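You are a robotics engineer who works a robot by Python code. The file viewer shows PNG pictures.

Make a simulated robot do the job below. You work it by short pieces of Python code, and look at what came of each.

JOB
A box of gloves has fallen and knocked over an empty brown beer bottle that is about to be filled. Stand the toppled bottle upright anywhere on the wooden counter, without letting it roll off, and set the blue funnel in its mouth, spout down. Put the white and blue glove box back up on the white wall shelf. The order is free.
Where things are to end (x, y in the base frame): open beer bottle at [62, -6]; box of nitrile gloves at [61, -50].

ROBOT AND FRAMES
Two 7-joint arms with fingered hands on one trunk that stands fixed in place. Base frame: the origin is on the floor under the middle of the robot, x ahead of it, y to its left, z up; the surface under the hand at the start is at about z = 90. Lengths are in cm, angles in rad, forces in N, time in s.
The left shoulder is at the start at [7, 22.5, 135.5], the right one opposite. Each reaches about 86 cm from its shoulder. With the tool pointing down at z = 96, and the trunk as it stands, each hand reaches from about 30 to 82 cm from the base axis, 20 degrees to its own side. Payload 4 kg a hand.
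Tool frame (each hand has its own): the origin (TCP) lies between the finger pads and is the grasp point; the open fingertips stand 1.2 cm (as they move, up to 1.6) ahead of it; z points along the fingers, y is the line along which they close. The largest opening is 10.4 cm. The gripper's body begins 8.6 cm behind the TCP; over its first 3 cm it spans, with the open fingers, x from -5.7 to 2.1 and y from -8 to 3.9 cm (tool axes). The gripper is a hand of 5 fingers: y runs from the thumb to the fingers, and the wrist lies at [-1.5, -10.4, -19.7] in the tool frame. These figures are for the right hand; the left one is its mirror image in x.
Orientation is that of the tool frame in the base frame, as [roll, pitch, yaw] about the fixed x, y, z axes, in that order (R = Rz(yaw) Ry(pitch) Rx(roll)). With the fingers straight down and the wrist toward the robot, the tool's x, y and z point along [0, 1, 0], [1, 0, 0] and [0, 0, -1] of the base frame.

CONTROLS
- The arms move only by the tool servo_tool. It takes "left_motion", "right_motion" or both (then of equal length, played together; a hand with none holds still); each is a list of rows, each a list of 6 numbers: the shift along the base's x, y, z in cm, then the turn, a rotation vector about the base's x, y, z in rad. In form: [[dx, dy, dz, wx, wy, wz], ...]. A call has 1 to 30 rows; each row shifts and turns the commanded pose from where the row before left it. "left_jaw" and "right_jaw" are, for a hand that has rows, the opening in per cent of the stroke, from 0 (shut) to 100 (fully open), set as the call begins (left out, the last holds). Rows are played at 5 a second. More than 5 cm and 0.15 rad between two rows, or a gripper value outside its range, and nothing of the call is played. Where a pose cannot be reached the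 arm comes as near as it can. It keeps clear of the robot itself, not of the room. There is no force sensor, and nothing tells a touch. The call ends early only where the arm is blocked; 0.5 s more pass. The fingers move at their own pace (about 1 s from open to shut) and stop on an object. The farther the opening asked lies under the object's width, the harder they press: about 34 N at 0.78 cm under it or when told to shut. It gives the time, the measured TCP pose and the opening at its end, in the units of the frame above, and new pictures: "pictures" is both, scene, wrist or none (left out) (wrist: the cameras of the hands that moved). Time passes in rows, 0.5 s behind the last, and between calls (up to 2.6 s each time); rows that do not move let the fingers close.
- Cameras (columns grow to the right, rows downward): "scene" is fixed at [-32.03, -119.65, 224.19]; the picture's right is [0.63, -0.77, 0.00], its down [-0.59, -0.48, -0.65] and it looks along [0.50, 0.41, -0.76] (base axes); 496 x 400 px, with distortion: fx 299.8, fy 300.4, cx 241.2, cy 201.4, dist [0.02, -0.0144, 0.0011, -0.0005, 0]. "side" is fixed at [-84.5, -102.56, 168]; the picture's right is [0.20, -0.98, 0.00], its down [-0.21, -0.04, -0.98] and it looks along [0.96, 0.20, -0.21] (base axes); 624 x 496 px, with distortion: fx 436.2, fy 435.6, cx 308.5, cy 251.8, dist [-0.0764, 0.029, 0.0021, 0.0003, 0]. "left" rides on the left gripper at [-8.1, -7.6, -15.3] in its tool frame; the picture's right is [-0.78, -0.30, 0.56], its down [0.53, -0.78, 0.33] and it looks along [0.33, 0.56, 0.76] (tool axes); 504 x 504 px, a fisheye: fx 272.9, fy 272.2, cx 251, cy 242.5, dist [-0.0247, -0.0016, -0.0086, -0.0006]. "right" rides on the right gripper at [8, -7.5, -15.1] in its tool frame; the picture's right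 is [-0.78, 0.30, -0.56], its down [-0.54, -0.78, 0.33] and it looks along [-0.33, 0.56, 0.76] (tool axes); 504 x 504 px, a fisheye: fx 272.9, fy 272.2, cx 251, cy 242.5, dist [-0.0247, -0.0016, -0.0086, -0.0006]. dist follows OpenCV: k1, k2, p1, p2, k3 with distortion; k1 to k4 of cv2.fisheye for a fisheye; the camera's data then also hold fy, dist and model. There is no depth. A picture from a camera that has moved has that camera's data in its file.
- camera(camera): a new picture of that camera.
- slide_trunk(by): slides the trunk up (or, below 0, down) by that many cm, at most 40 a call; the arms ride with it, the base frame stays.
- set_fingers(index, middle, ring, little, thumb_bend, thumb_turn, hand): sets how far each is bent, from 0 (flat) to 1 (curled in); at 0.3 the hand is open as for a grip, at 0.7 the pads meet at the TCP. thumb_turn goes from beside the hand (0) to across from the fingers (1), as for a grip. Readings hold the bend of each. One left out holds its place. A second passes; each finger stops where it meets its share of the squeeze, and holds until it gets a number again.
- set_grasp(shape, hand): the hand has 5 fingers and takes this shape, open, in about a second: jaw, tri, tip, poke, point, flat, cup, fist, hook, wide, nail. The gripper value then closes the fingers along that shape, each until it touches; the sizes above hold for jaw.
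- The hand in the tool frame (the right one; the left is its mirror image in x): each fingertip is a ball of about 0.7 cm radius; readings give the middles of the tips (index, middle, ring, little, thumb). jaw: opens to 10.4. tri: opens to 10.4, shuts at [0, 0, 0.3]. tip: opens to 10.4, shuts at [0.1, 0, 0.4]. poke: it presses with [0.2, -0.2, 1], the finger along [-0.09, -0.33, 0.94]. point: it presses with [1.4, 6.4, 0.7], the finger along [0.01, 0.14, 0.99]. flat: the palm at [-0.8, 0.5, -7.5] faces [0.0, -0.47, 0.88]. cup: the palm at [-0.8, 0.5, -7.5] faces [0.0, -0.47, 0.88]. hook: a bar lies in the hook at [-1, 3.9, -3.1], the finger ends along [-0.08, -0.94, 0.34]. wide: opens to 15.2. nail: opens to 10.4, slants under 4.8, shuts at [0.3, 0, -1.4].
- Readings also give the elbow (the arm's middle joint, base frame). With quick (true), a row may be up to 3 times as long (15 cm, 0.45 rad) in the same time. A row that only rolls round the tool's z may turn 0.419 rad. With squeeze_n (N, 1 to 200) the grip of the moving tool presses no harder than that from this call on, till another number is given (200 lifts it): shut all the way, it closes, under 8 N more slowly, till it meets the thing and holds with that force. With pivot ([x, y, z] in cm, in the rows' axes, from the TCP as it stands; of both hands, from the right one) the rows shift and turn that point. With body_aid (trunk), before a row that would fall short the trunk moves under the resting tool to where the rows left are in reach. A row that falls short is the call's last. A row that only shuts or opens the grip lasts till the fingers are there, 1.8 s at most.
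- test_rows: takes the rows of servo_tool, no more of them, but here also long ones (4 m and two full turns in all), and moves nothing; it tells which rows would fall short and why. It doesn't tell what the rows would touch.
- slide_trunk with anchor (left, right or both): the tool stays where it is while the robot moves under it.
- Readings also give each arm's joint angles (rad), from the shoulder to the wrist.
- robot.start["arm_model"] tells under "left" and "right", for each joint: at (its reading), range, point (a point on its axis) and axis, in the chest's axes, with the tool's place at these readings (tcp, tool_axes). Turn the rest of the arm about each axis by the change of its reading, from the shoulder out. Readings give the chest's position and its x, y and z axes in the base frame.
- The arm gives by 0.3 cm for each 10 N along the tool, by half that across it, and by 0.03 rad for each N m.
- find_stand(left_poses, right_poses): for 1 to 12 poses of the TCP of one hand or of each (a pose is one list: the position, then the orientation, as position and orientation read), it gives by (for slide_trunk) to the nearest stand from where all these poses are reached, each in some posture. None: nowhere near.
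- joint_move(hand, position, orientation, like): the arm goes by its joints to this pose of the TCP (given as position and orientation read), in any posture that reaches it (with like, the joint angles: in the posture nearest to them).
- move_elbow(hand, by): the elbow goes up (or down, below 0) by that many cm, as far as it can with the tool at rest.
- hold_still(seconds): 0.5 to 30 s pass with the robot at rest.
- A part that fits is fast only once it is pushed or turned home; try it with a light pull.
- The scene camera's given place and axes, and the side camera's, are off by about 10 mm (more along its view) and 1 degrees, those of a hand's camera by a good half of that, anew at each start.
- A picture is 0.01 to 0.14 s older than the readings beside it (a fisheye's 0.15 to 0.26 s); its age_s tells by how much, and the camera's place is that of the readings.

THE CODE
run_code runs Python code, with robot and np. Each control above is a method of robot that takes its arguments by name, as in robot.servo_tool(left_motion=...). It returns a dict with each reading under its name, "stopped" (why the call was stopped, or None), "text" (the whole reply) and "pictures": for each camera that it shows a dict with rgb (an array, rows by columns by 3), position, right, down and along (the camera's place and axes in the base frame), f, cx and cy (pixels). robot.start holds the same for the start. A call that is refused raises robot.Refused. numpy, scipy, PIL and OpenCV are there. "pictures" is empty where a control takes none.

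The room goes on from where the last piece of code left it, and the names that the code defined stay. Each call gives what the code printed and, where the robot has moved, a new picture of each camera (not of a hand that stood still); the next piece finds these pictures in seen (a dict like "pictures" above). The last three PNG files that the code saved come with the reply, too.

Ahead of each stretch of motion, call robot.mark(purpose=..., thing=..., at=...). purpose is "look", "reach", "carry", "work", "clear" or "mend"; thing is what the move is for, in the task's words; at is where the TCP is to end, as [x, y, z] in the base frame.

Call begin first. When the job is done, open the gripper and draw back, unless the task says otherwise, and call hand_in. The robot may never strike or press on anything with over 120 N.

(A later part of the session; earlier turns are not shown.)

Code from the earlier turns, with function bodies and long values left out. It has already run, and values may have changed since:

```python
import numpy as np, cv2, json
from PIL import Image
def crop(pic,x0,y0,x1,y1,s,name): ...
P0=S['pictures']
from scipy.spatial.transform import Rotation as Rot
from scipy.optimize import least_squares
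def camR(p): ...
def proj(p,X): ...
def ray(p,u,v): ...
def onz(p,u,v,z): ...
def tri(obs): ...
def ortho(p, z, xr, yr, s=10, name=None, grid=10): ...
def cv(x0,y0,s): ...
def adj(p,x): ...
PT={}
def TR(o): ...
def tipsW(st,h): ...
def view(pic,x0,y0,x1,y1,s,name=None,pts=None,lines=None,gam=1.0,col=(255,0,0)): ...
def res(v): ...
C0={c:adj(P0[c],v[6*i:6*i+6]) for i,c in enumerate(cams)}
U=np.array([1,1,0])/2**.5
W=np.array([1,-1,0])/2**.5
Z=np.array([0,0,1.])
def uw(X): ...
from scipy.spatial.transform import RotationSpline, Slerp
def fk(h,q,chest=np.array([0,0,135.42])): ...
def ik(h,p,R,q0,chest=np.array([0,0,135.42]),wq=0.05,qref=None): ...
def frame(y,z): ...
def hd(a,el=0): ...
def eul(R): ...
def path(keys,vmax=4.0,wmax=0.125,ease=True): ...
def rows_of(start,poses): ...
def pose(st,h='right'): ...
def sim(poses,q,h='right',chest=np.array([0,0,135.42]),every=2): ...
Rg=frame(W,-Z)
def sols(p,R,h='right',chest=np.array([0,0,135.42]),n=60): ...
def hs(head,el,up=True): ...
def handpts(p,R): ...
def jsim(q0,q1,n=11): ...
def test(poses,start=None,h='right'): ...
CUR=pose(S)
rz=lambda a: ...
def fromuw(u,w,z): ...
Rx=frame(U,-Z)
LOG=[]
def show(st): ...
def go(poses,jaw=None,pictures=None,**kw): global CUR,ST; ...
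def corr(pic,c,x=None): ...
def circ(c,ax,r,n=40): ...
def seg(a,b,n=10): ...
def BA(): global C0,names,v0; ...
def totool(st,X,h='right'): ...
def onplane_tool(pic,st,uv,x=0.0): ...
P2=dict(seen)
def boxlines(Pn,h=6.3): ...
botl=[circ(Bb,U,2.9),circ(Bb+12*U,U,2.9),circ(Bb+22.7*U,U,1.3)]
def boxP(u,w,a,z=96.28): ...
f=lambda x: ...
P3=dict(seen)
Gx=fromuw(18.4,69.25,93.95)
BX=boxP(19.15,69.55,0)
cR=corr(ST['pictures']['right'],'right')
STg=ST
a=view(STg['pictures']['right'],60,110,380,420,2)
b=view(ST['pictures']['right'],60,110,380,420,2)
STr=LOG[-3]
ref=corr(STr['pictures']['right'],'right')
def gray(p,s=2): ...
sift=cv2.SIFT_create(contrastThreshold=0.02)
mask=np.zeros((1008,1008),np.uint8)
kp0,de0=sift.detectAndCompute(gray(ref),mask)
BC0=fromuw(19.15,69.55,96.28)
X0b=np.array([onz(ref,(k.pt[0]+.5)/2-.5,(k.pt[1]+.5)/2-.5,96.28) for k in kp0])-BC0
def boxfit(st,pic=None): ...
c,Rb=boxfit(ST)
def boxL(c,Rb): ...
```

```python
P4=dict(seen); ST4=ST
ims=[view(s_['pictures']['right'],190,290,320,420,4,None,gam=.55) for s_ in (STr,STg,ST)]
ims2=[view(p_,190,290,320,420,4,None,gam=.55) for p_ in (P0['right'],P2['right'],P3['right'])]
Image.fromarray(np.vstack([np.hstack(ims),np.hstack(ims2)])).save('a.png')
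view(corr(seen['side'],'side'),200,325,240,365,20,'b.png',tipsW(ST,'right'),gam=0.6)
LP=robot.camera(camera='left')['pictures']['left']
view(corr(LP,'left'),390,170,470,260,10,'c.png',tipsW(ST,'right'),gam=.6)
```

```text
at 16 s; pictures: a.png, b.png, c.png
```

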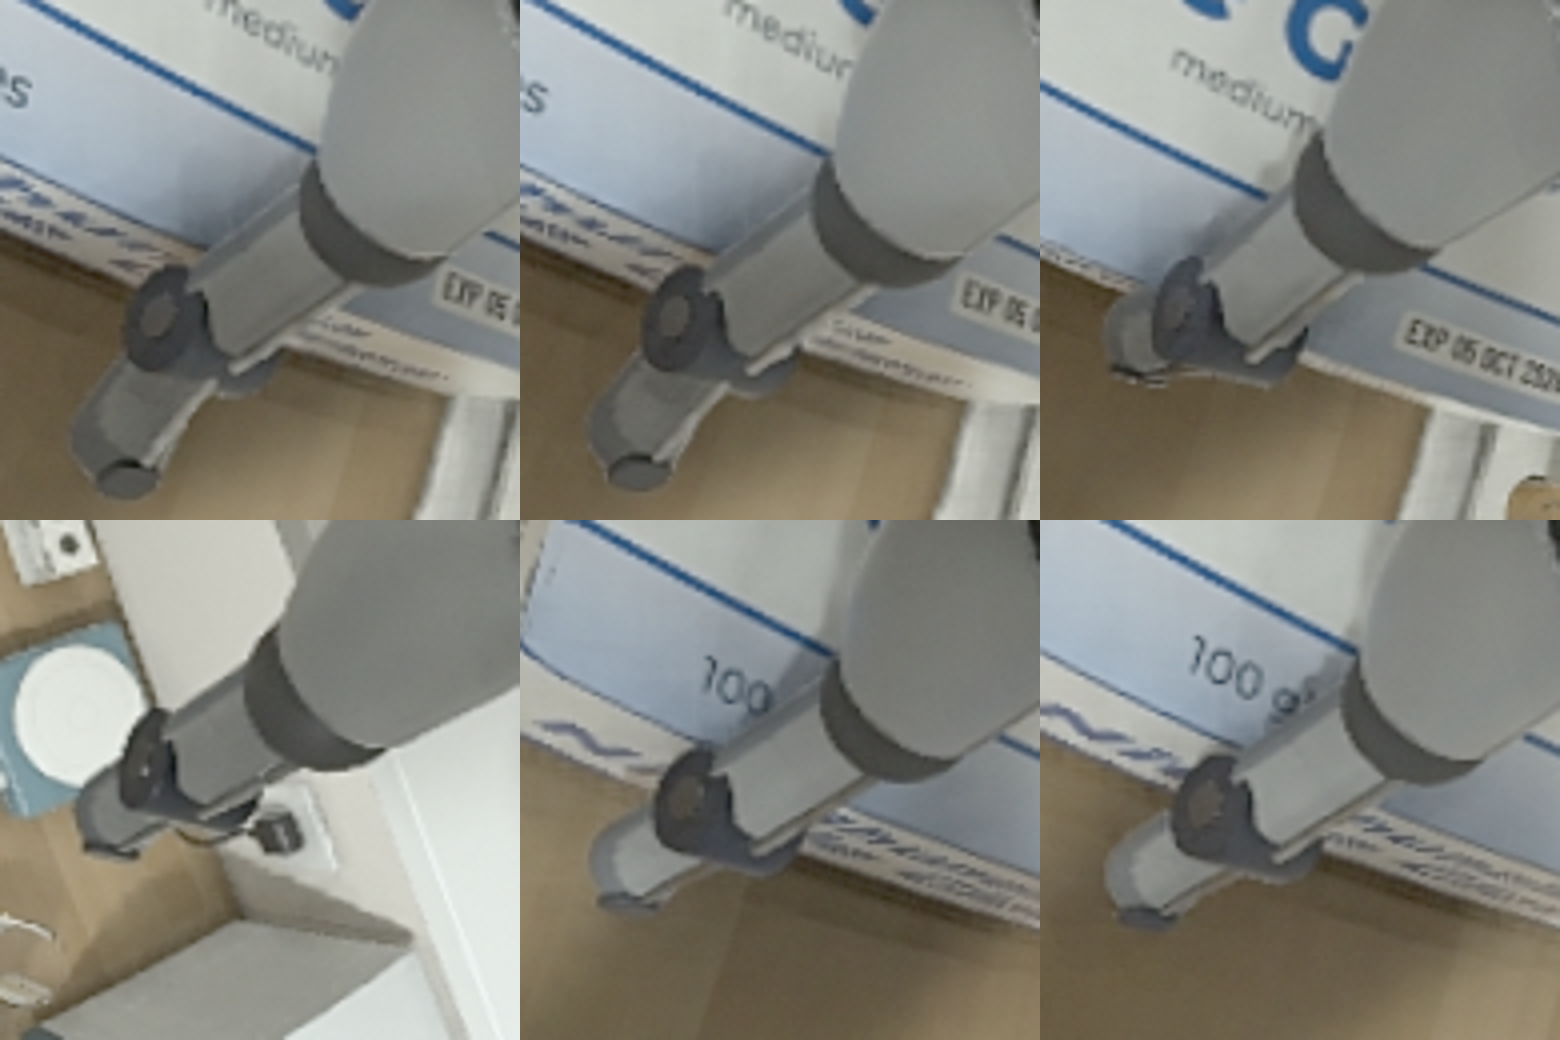

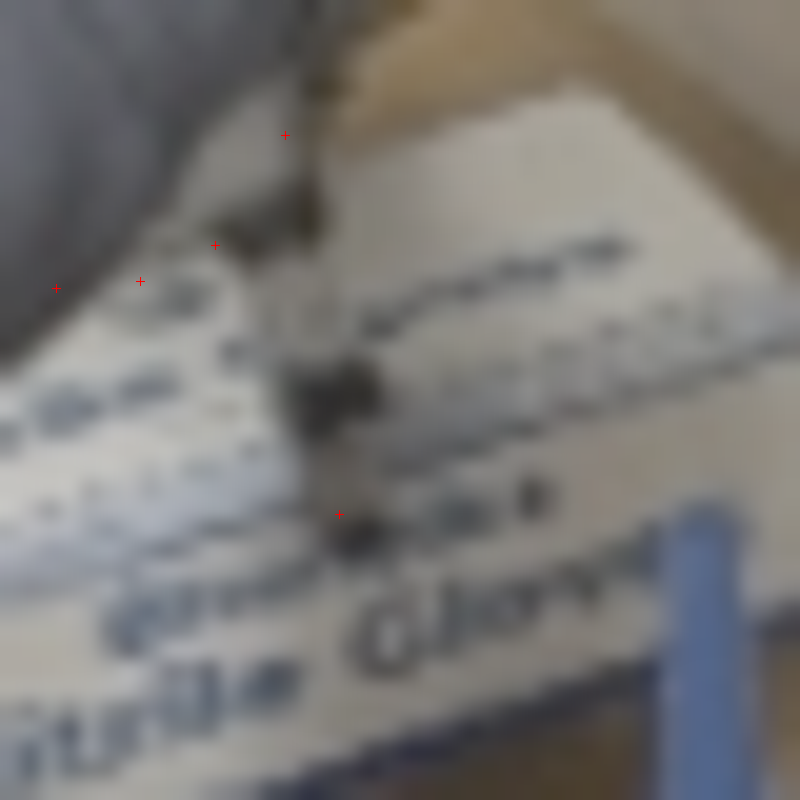

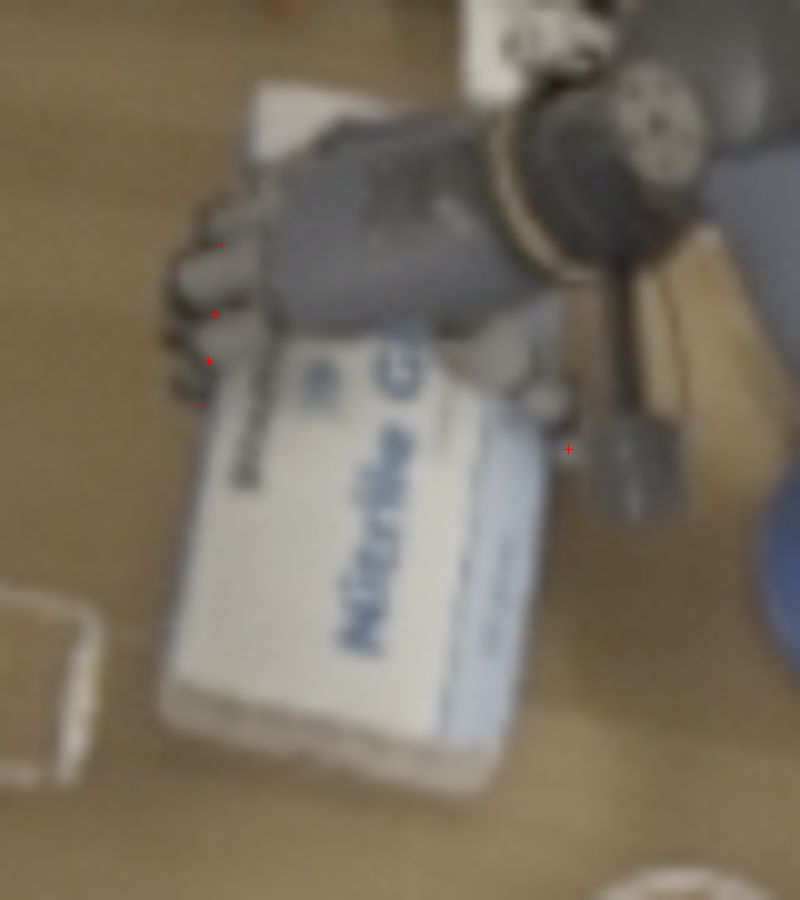

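```python
Sx=np.array([61,-50,153.0])
keys=[CUR,(fromuw(18.2,65.5,103),Rx),(fromuw(15.5,55,125),rz(-45)@Rx),(fromuw(10.5,53.5,149),rz(-88)@Rx),(fromuw(9,60,157.5),Rg),(fromuw(8,74,157.5),Rg),(Sx+[0,0,2.5],Rg)]
ps=path(keys,vmax=3.6,wmax=0.11); print(len(ps),test(ps))
c,Rb=boxfit(ST); p,R=pose(ST)
corners=np.array([c+(BX[k]-BC0-[0,0,h])@Rb.T for k in 'ABCD' for h in (0,6.3)]); ct=(corners-p)@R
for a,b in ps[::2]:
    Cw=a+ct@b.T; print(a,'box w max %.1f z %.1f-%.1f'%((Cw@W).max(),Cw[:,2].min(),Cw[:,2].max()),'u %.1f %.1f'%((Cw@U).min(),(Cw@U).max()),'hand w %.1f'%(handpts(a,b)@W).max())
go(path(keys[:2],vmax=2.5),pictures='wrist'); print(ST['right_fingertips'],ST['time_s']); c,Rb=boxfit(ST)
```

```text
26 every row is in reach
inl 159 / 183 top centre [ 61.48 -35.57  98.19] uw [18.32 68.63 98.19] in tool [-0.16 -0.04 -1.09] rot in tool deg [-4.72 -4.28  1.17] normal [-0.11 -0.    0.99]
[ 60.82 -34.84  98.73] box w max 79.0 z 92.3-101.1 u 12.2 25.0 hand w 73.4
[ 58.35 -32.82 105.02] box w max 76.2 z 98.6-107.4 u 11.2 25.3 hand w 70.7
[ 55.56 -30.79 111.03] box w max 73.7 z 104.6-113.4 u 8.6 26.6 hand w 68.3
[ 52.77 -28.99 116.98] box w max 70.7 z 110.5-119.3 u 6.3 27.4 hand w 65.8
[ 50.4  -27.99 123.14] box w max 68.0 z 116.7-125.5 u 4.2 27.3 hand w 63.8
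[ 48.57 -28.05 129.79] box w max 65.8 z 123.4-132.1 u 2.2 26.5 hand w 62.8
[ 46.9  -28.55 136.68] box w max 63.6 z 130.2-139.0 u 0.5 24.9 hand w 61.8
[ 45.65 -29.42 143.61] box w max 61.5 z 137.2-146.0 u -0.6 22.9 hand w 61.0
[ 45.34 -30.73 150.2 ] box w max 60.2 z 143.8-152.6 u -1.0 20.9 hand w 61.2
[ 47.29 -33.92 156.17] box w max 63.9 z 149.7-158.5 u -1.8 20.0 hand w 64.8
[ 51.34 -39.27 157.5 ] box w max 70.7 z 151.1-159.9 u -2.8 19.1 hand w 71.5
[ 56.08 -44.57 157.5 ] box w max 77.8 z 151.1-159.9 u -3.2 18.7 hand w 78.6
[ 60.18 -49.1  156.24] box w max 83.9 z 149.8-158.6 u -3.5 18.4 hand w 84.7
err [ 0.01 -0.06  0.21] [-0.02 -0.06 -0.13] gap 3.69 stopped None
[[0.58, 2.94, 0.42], [-1.1, 3.0, 0.26], [-2.64, 5.04, 0.08], [-4.3, 4.78, -1.41], [0.03, -1.27, 0.08]] 18.0
inl 80 / 92 top centre [ 58.56 -33.41  96.54] uw [17.78 65.03 96.54] in tool [ 0.52 -0.38  6.67] rot in tool deg [-0.91  1.12  7.07] normal [-0.   -0.03  1.  ]
at 18 s; pictures: scene, right, side
```

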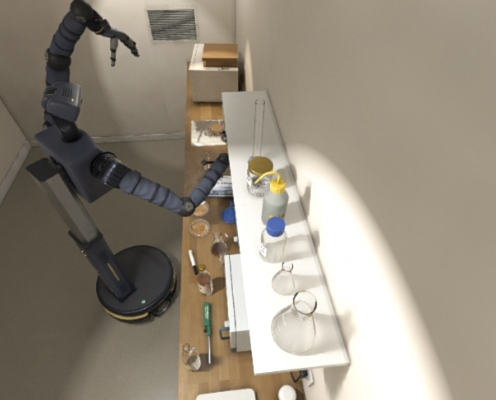

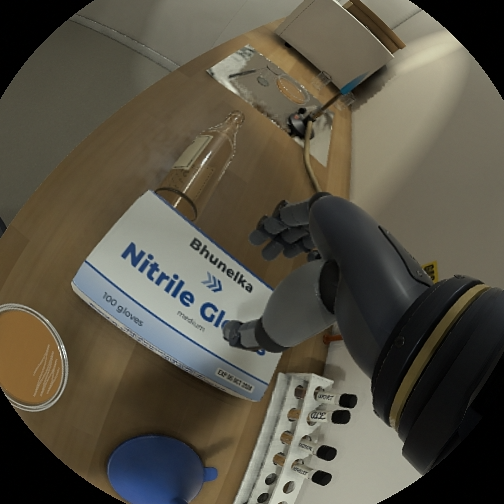

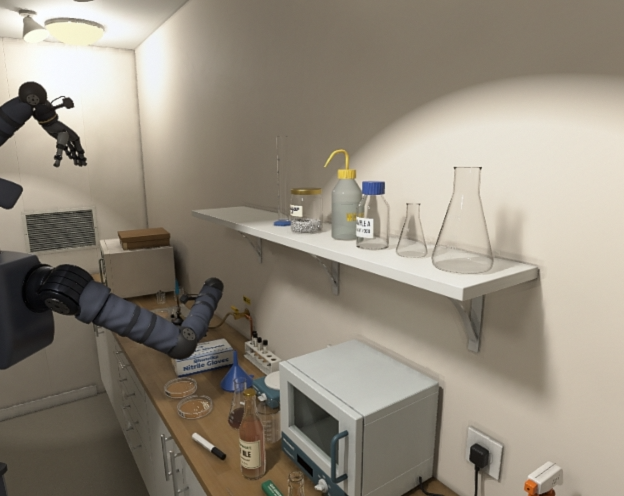

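```python
pr=robot.camera(camera='right'); print(pr['time_s'],pr['right_fingertips']); P5=dict(seen); P5['right']=pr['pictures']['right']
c,Rb=boxfit(pr,P5['right']); yaw=np.degrees(np.arctan2(Rb[1,0],Rb[0,0])); print(yaw)
LP=robot.camera(camera='left')['pictures']['left']
marks=[PT['pet1'],PT['hole6'],PT['ftip'],PT['tab'],PT['cap1'],PT['cap4']]
view(corr(P5['right'],'right'),40,100,400,504,3,'a.png',marks,boxL(c,Rb)+botl,gam=.8)
view(corr(LP,'left'),330,150,504,300,6,'b.png',marks,boxL(c,Rb)+botl)
e=ortho(C0['r1'],90,(30,70),(-35,5),20,'c.png',5)
```

```text
Traceback (most recent call last):
  File "code29", line 2, in <module>
    pr=robot.camera(camera='right'); print(pr['time_s'],pr['right_fingertips']); P5=dict(seen); P5['right']=pr['pictures']['right']
                                           ~~^^^^^^^^^^
KeyError: 'time_s'
at 20 s; pictures: none, as the robot has not moved
```

```python
P5=dict(seen); P5['right']=pr['pictures']['right']
c,Rb=boxfit(ST,P5['right']); yaw=np.degrees(np.arctan2(Rb[1,0],Rb[0,0])); print(yaw)
LP=robot.camera(camera='left')['pictures']['left']
marks=[PT['pet1'],PT['hole6'],PT['ftip'],PT['tab'],PT['cap1'],PT['cap4']]
view(corr(P5['right'],'right'),40,100,400,504,3,'a.png',marks,boxL(c,Rb)+botl,gam=.8)
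view(corr(LP,'left'),330,150,504,300,6,'b.png',marks,boxL(c,Rb)+botl)
e=ortho(C0['r1'],90,(30,70),(-35,5),20,'c.png',5)
```

```text
inl 64 / 88 top centre [ 58.71 -33.22  96.32] uw [18.02 65.   96.32] in tool [ 0.55 -0.14  6.89] rot in tool deg [0.89 0.06 7.14] normal [0.01 0.01 1.  ]
-7.2528724814696215
at 20 s; pictures: a.png, b.png, c.png
```

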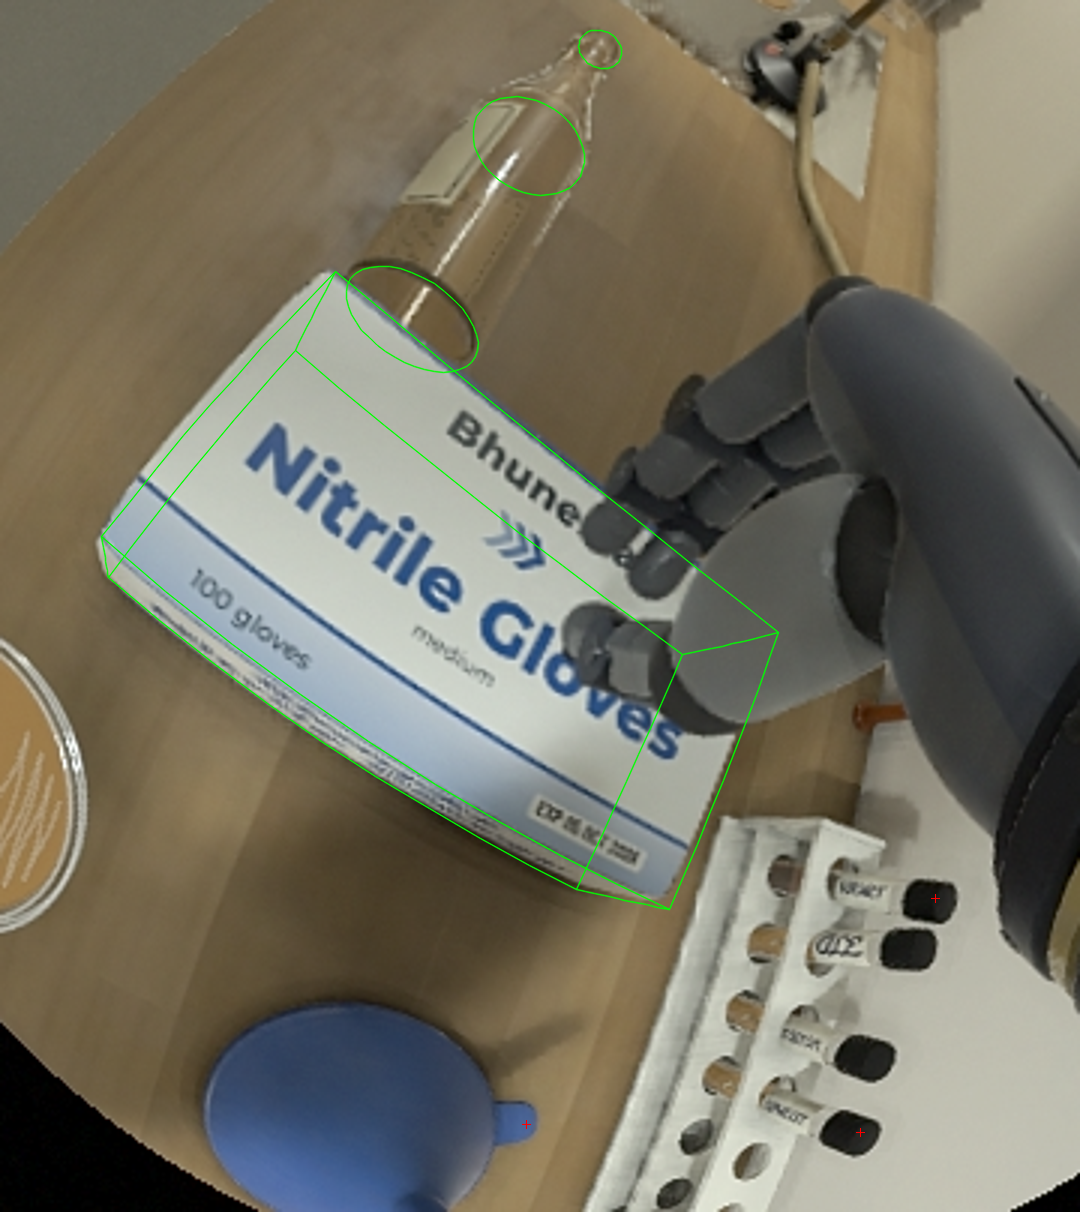

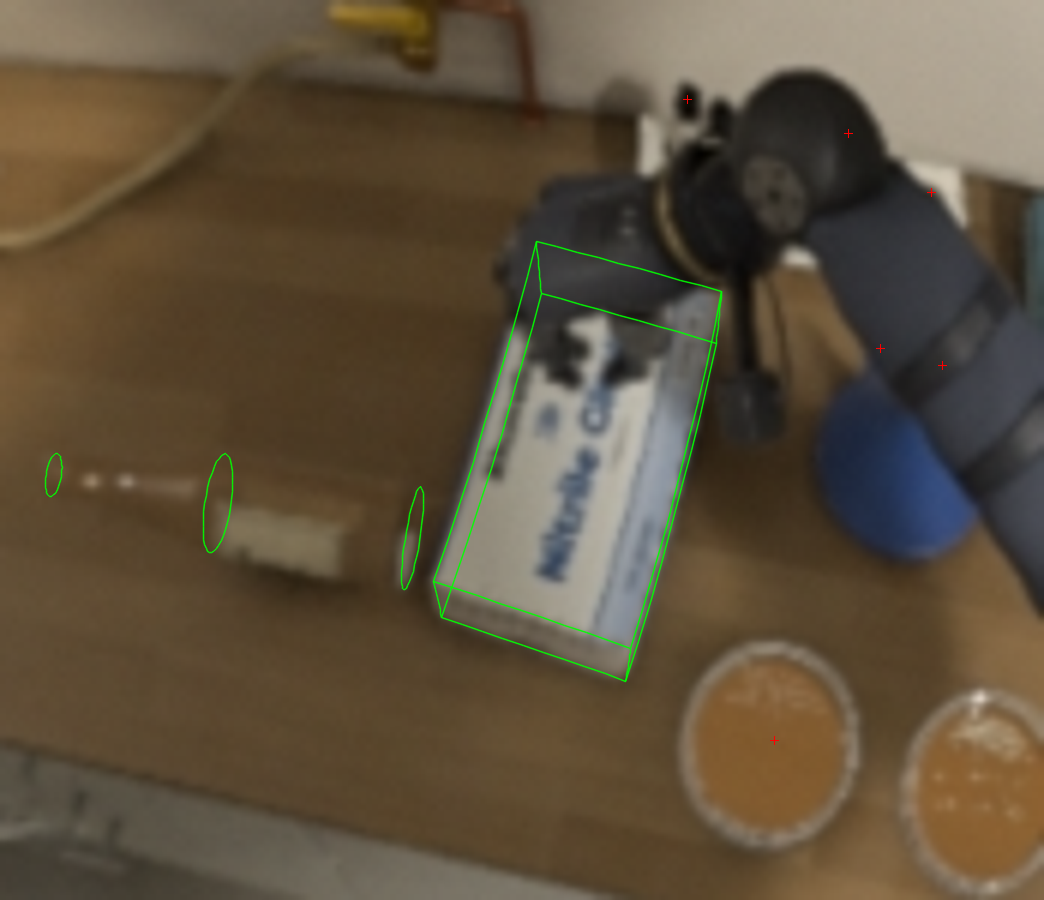

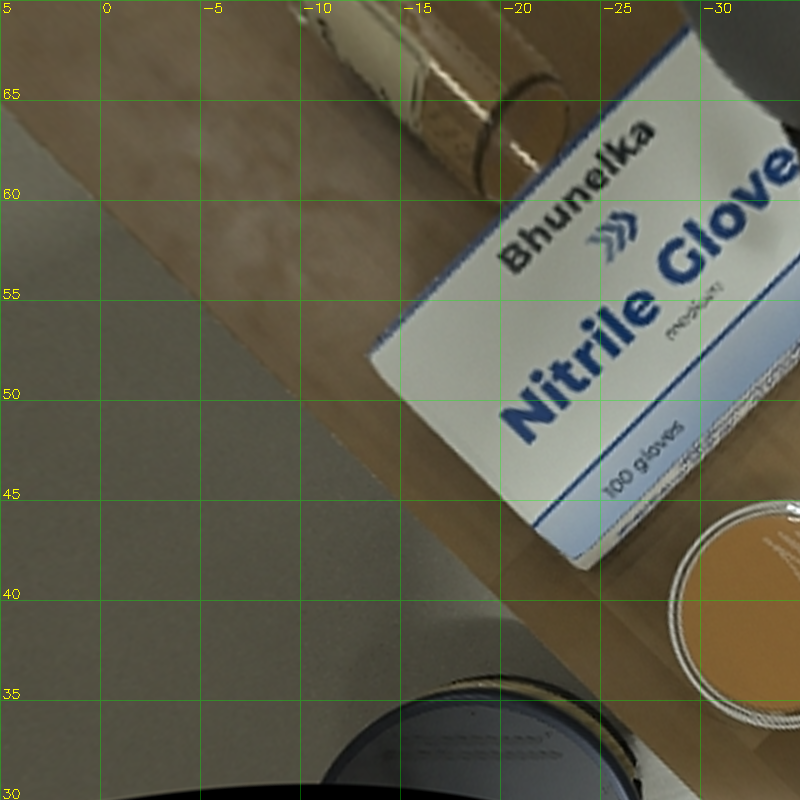

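```python
Rx2=rz(-7.25)@Rx
cb=fromuw(18.0,65.0,96.3)
Gx=cb-Rx2@np.array([-0.5,0.2,-1.65]); print(Gx,uw(Gx))
robot.mark(purpose='mend',thing='box of nitrile gloves',at=Gx.tolist())
go([(CUR[0]+(Gx-CUR[0])*[0.3,0.3,0.04],rz(-2)@Rx),(CUR[0]+(Gx-CUR[0])*[0.6,0.6,0.1],rz(-4)@Rx),(CUR[0]+(Gx-CUR[0])*[0.85,0.85,0.18],rz(-6)@Rx),(Gx+[0,0,5.8],Rx2),(Gx+[0,0,4.6],Rx2)],jaw=100)
print(ST['right_fingertips'])
if ST['right_finger_gap']>14.8:
    go([(Gx+[0,0,2.6],Rx2),(Gx+[0,0,0.8],Rx2),(Gx,Rx2)],pictures='wrist'); c,Rb=boxfit(ST); show(ST)
```

```text
[ 58.23 -32.96  94.65] [17.86 64.48 94.65]
err [-0.07 -0.08  0.06] [-0.01  0.11  0.13] gap 15.19 stopped None
[[0.69, 8.28, -1.47], [-1.12, 8.3, -1.27], [-2.75, 8.28, -1.58], [-4.41, 7.4, -3.37], [-0.28, -8.33, -1.44]]
err [ 0.   -0.02 -0.04] [-0.1   0.04  0.13] gap 15.19 stopped None
inl 141 / 184 top centre [ 58.75 -33.15  96.27] uw [18.1  64.98 96.27] in tool [-0.45  0.3  -1.66] rot in tool deg [ 0.3  -0.31  0.1 ] normal [0.   0.01 1.  ]
t 22.8 stopped None
  position [58.23, -32.98, 94.61]
  orientation [-3.14, 0.001, 2.232]
  finger_gap 15.19
  bend [0.14, 0.16, 0.13, 0.02, 0.0, 1.0]
  fingertips [[0.69, 8.28, -1.47], [-1.12, 8.3, -1.27], [-2.66, 8.32, -1.72], [-4.49, 7.52, -3.48], [0.03, -8.32, -1.47]]
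  joint angles [0.445, 0.682, -0.316, 1.382, 1.094, -1.121, -0.606]
  elbow [19.76, -42.94, 112.89]
  chest [-0.03, 0.01, 135.48]
at 23 s; pictures: scene, right, side
```

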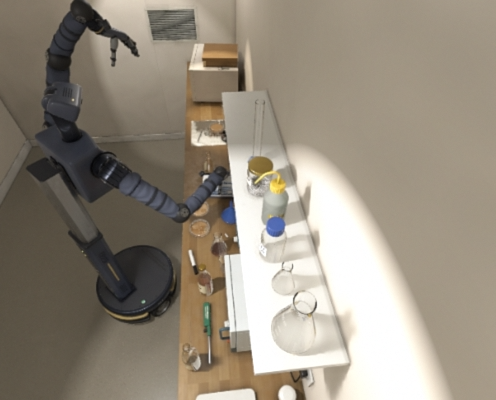

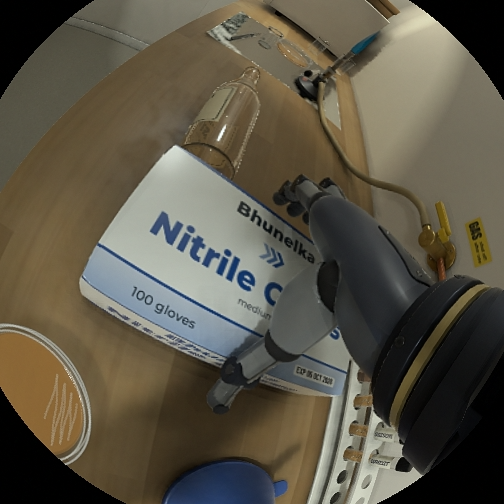

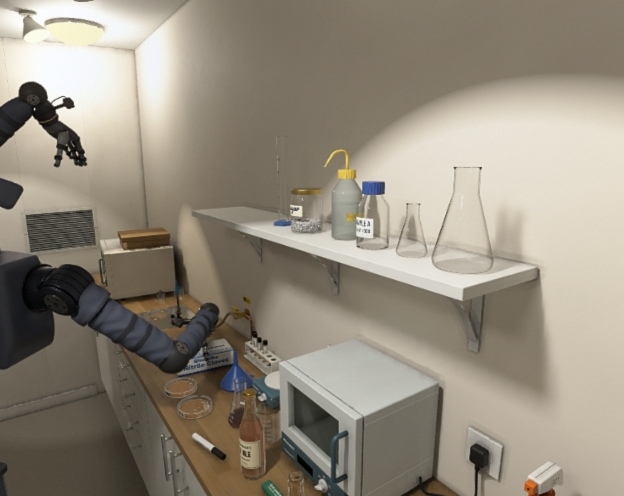

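```python
ST=robot.set_fingers(index=0.7,middle=0.7,ring=0.7,little=0.0,thumb_bend=0.7,hand='right'); show(ST)
pr=robot.camera(camera='right')['pictures']['right']; c,Rb=boxfit(ST,pr)
view(pr,170,160,360,420,4,'a.png',gam=.55);
```

```text
t 24.0 stopped None
  position [58.25, -32.7, 95.0]
  orientation [3.131, 0.004, 2.243]
  finger_gap 12.59
  bend [0.26, 0.28, 0.29, 0.0, 0.0, 1.0]
  fingertips [[1.22, 6.78, -0.23], [-1.8, 6.22, 0.52], [-4.04, 6.13, -0.43], [-5.28, 7.55, -3.59], [-1.56, -7.09, -0.56]]
  joint angles [0.445, 0.684, -0.314, 1.386, 1.105, -1.121, -0.618]
  elbow [19.73, -42.84, 112.73]
  chest [-0.14, 0.06, 135.65]
inl 128 / 159 top centre [ 58.87 -33.75  96.37] uw [17.76 65.49 96.37] in tool [-1.21 -0.15 -1.37] rot in tool deg [ 1.07 -0.23  1.12] normal [0.   0.01 1.  ]
at 24 s; pictures: scene, right, side, a.png
```

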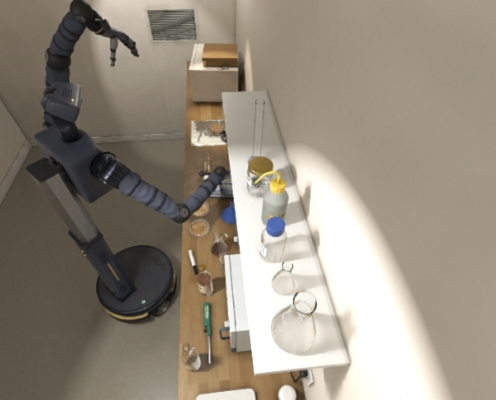

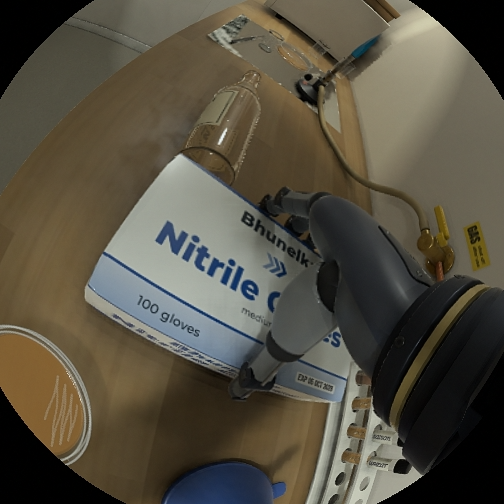

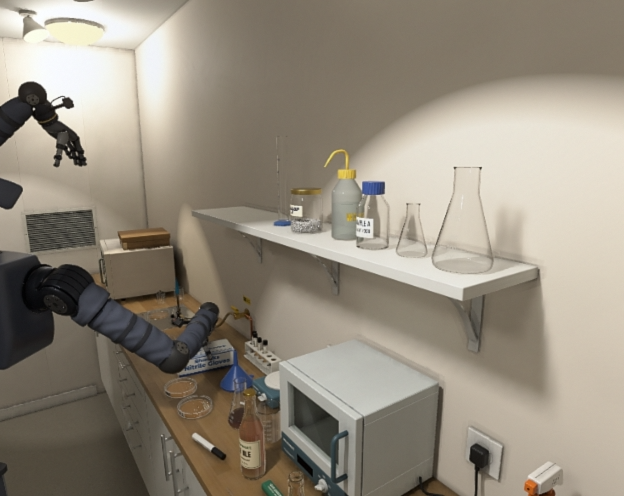

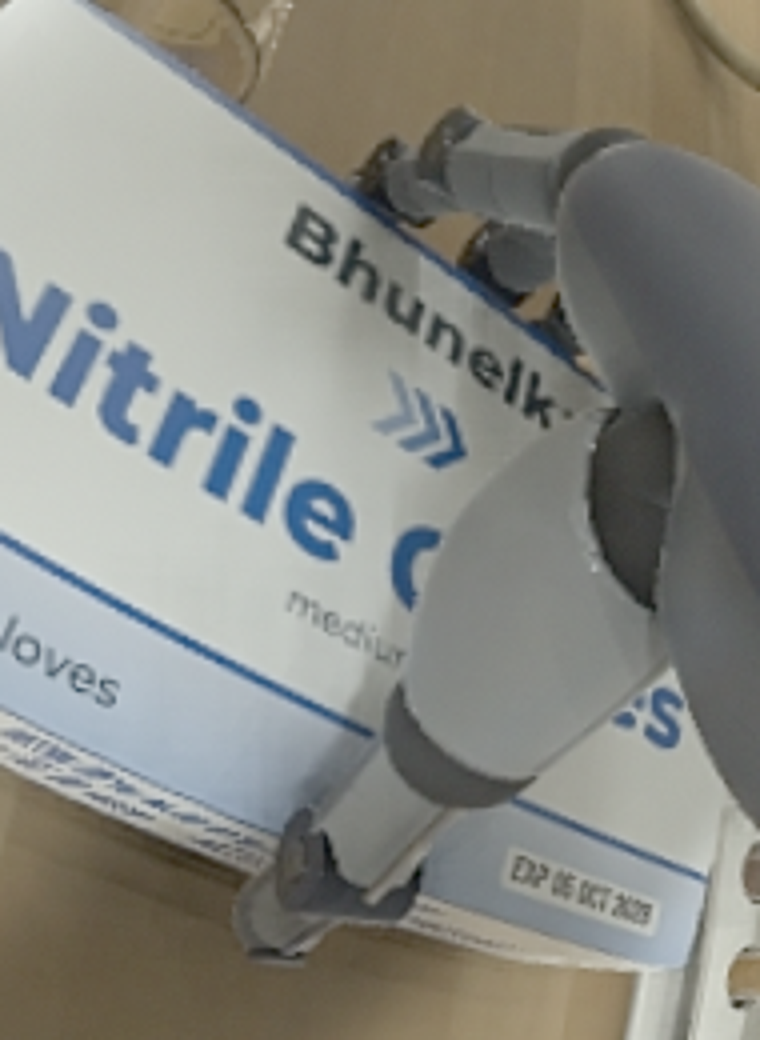

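```python
robot.mark(purpose='carry',thing='box of nitrile gloves',at=[61,-50,152.5])
go([(Gx+[0,0,0.6],Rx2),(Gx+[0,0,1.6]-0.3*W,Rx2),(Gx+[0,0,2.4]-1.2*W,Rx2)],pictures='wrist'); print(ST['time_s'],ST['right_fingertips'],ST['right_finger_gap']); c,Rb=boxfit(ST)
view(ST['pictures']['right'],170,160,360,420,4,'a.png',gam=.55);
```

```text
err [-0.13  0.05  0.  ] [ 0.19  0.03 -0.15] gap 12.35 stopped None
25.2 [[1.16, 6.62, -0.16], [-1.7, 6.24, 0.49], [-4.13, 6.0, -0.39], [-5.28, 7.55, -3.59], [-1.17, -7.06, -0.52]] 12.35
inl 133 / 152 top centre [ 57.83 -33.09  98.24] uw [17.49 64.29 98.24] in tool [-1.17 -0.17 -1.19] rot in tool deg [ 2.44 -3.72  4.24] normal [-0.    0.07  1.  ]
at 25 s; pictures: scene, right, side, a.png
```

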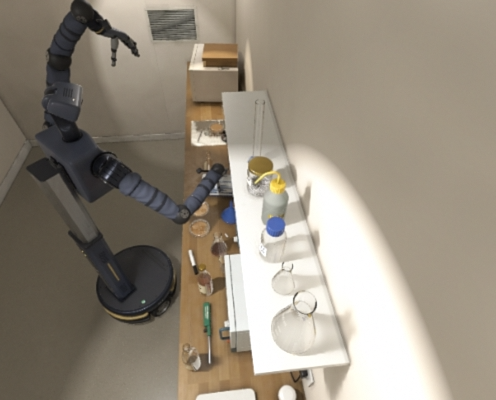

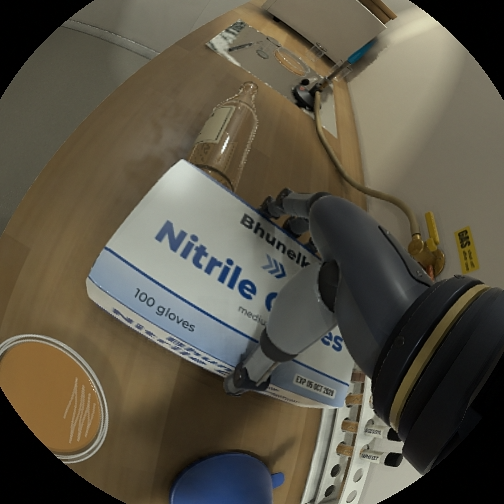

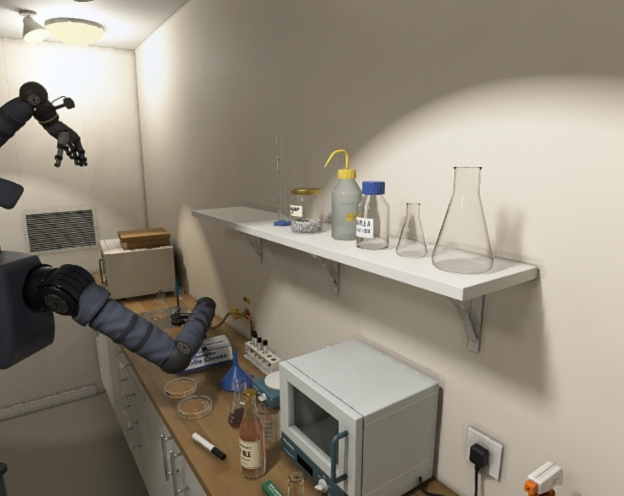

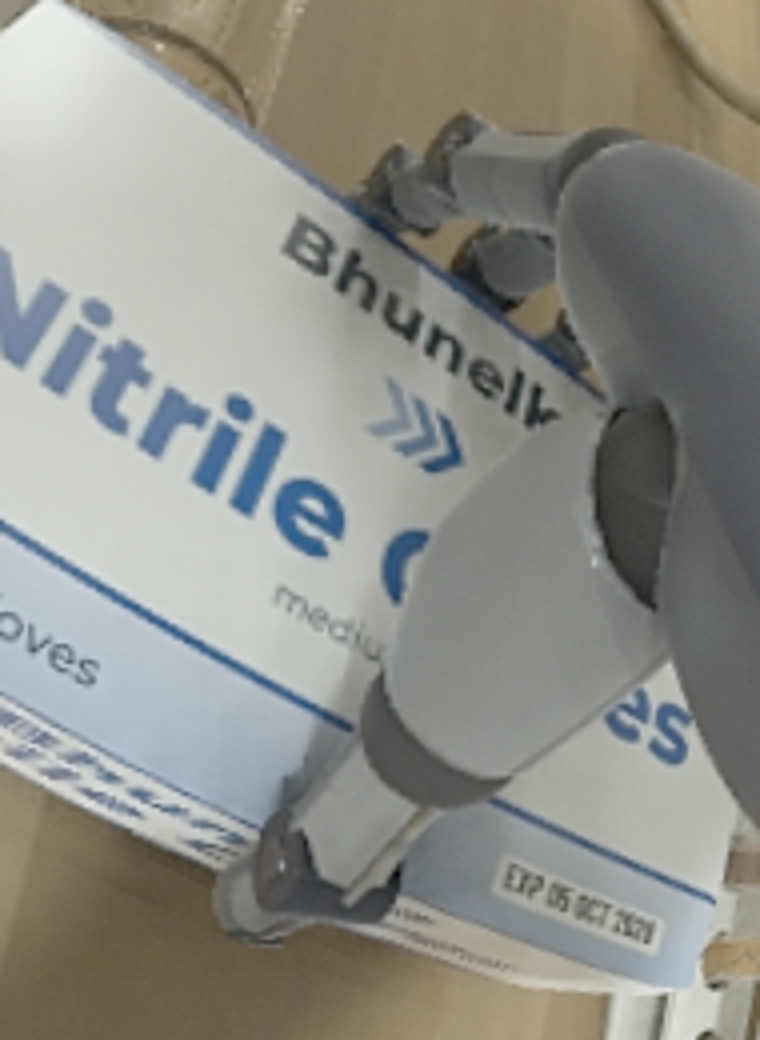

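```python
go(path([CUR,(CUR[0]-5.5*W,Rx2)],vmax=1.3),pictures='wrist'); print(ST['time_s'],ST['right_fingertips'],ST['right_finger_gap']); c,Rb=boxfit(ST)
view(ST['pictures']['right'],170,160,360,420,4,'a.png',gam=.55);
```

```text
err [-0.05  0.02  0.09] [ 0.1  -0.04 -0.15] gap 12.35 stopped None
26.7 [[1.16, 6.62, -0.16], [-1.7, 6.24, 0.49], [-4.13, 6.0, -0.39], [-5.28, 7.55, -3.59], [-1.17, -7.06, -0.52]] 12.35
inl 135 / 156 top centre [ 53.98 -29.23  98.46] uw [17.5  58.84 98.46] in tool [-1.14 -0.2  -1.32] rot in tool deg [ 2.45 -3.8   4.2 ] normal [-0.01  0.07  1.  ]
at 27 s; pictures: scene, right, side, a.png
```

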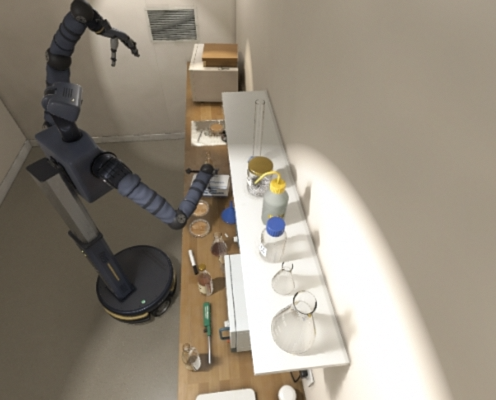

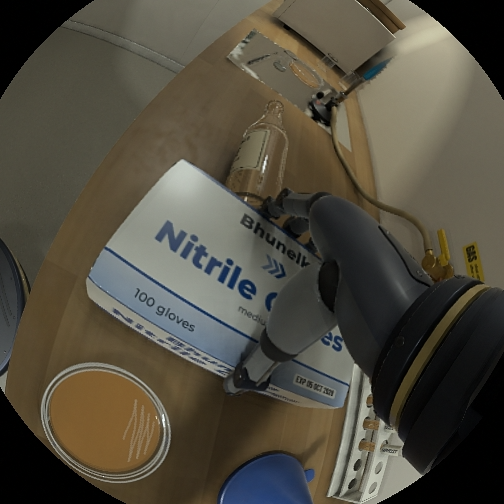

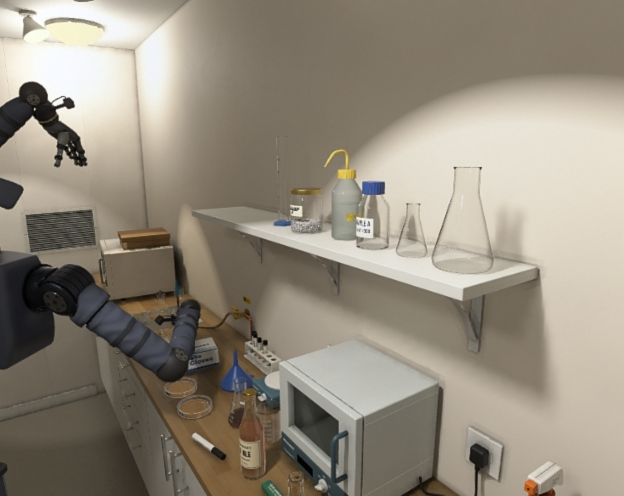

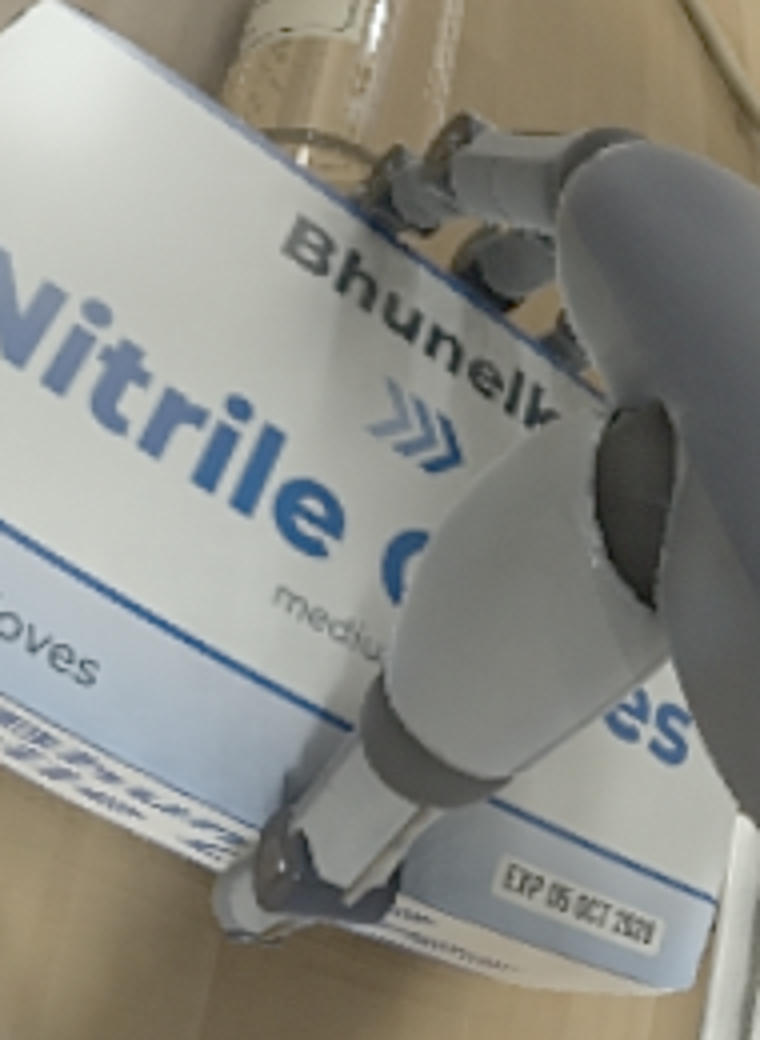

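```python
g=lambda st:cv2.cvtColor(np.asarray(st['pictures']['right']['rgb']).astype(np.uint8),cv2.COLOR_RGB2GRAY)
ga,gb=g(LOG[-2]),g(LOG[-1]); m=np.zeros_like(ga); cv2.fillPoly(m,[np.array([[185,175],[300,240],[270,290],[225,335],[110,280]])],255); m[372:396,295:338]=255
pts=cv2.goodFeaturesToTrack(ga,60,0.05,4,mask=m); p2,ok,_=cv2.calcOpticalFlowPyrLK(ga,gb,pts,None,winSize=(11,11)); fl=(p2-pts)[:,0]; print('flow',np.median(fl,0),np.std(fl,0))
p,R=pose(ST); c_t=(c-p)@R; Rb_t=R.T@Rb
def toolfor(cw,Rbw): Rt=Rbw@Rb_t.T; return cw-Rt@c_t,Rt
Tsh=np.array([61,-50,154.1]); pS,RS=toolfor(Tsh,rz(-90)); print(pS,eul(RS))
sl=Slerp([0,1],Rot.from_matrix([CUR[1],RS])); Rf=lambda t:sl(t).as_matrix()
keys=[CUR,(CUR[0]+[0,0,8]-0.7*W,Rf(0.04)),(fromuw(14.5,55,125),Rf(0.5)),(fromuw(10.5,54.5,149),Rf(0.97)),(fromuw(9.5,60.5,158),RS),(pS-5*W+[0,0,4.5],RS),(pS+[0,0,2.5],RS)]
ps=path(keys,vmax=3.3,wmax=0.1); print(len(ps),test(ps+[(pS,RS)]))
corners=np.array([c+(BX[k]-BC0-[0,0,h])@Rb.T for k in 'ABCD' for h in (0,6.3)]); ct=(corners-p)@R
for a,b in ps[::2]+ps[-1:]:
    Cw=a+ct@b.T; print(a,'box w max %.1f z %.1f-%.1f'%((Cw@W).max(),Cw[:,2].min(),Cw[:,2].max()),'u %.1f %.1f'%((Cw@U).min(),(Cw@U).max()),'hand w %.1f'%(handpts(a,b)@W).max())
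```

```text
flow [-0.07  0.06] [29.08 30.01]
[ 61.99 -49.24 152.87] [3.0990932093887897, -0.06289343325487251, 0.8598779708522455]
27 every row is in reach
[ 53.43 -28.08  98.66] box w max 70.7 z 92.8-100.9 u 9.3 25.5 hand w 64.2
[ 52.99 -27.73 105.11] box w max 70.3 z 99.3-107.3 u 8.8 25.8 hand w 63.9
[ 52.04 -27.86 111.36] box w max 69.9 z 105.6-113.4 u 6.2 26.4 hand w 64.1
[ 50.67 -28.17 117.52] box w max 68.8 z 111.9-119.5 u 3.7 26.2 hand w 63.9
[ 49.36 -28.56 123.71] box w max 67.4 z 118.2-125.5 u 1.6 25.6 hand w 63.6
[ 48.29 -28.96 130.06] box w max 65.8 z 124.7-131.7 u 0.2 24.7 hand w 63.2
[ 47.21 -29.44 136.44] box w max 64.0 z 131.2-137.9 u -0.8 23.5 hand w 62.7
[ 46.34 -30.11 142.82] box w max 62.2 z 137.6-144.2 u -1.5 21.9 hand w 62.2
[ 45.96 -31.15 149.2 ] box w max 60.7 z 144.1-150.5 u -1.7 20.1 hand w 62.0
[ 47.3  -33.29 155.13] box w max 62.9 z 150.0-156.4 u -2.1 19.4 hand w 64.4
[ 50.62 -37.42 157.98] box w max 68.0 z 152.9-159.2 u -2.6 18.8 hand w 69.6
[ 55.02 -42.16 157.74] box w max 74.4 z 152.7-159.0 u -2.8 18.5 hand w 76.1
[ 59.5  -46.77 157.03] box w max 80.9 z 152.0-158.3 u -2.9 18.4 hand w 82.5
[ 61.99 -49.24 155.37] box w max 84.4 z 150.3-156.6 u -2.9 18.4 hand w 86.0
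[ 61.99 -49.24 155.37] box w max 84.4 z 150.3-156.6 u -2.9 18.4 hand w 86.0
at 27 s; pictures: scene, side
```

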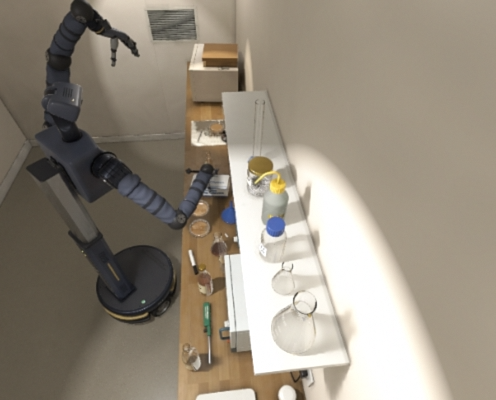

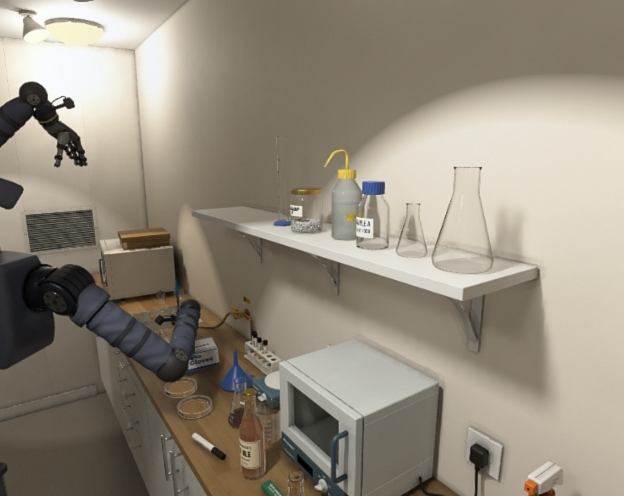

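```python
robot.mark(purpose='carry',thing='box of nitrile gloves',at=pS.tolist())
go(ps,pictures='wrist'); show(ST); c,Rb=boxfit(ST)
shl=[seg(PT['sh1'],PT['sh3'],60),seg(PT['sh2'],PT['sh4'],60),seg(PT['sh1'],PT['sh2'])]
view(corr(ST['pictures']['right'],'right'),0,0,504,504,2,'a.png',None,boxL(c,Rb)+shl,gam=.8);
```

```text
err [ 0.02 -0.03  0.15] [ 0.05 -0.13  0.  ] gap 12.14 stopped None
t 33.0 stopped None
  position [62.01, -49.27, 155.52]
  orientation [3.098, -0.065, 0.86]
  finger_gap 12.14
  bend [0.27, 0.28, 0.3, 0.0, 0.0, 1.0]
  fingertips [[1.4, 6.42, 0.01], [-1.59, 6.1, 0.58], [-4.2, 5.97, -0.27], [-5.28, 7.55, -3.59], [-1.17, -7.06, -0.52]]
  joint angles [2.351, 0.585, -1.808, 0.506, 1.377, -1.607, 0.501]
  elbow [27.66, -39.02, 155.59]
  chest [0.07, -0.12, 135.61]
inl 126 / 148 top centre [ 61.21 -50.07 156.32] uw [  7.88  78.69 156.32] in tool [-1.08 -0.04 -0.87] rot in tool deg [  4.44 -13.18   4.04] normal [0.13 0.1  0.99]
at 33 s; pictures: scene, right, side, a.png
```

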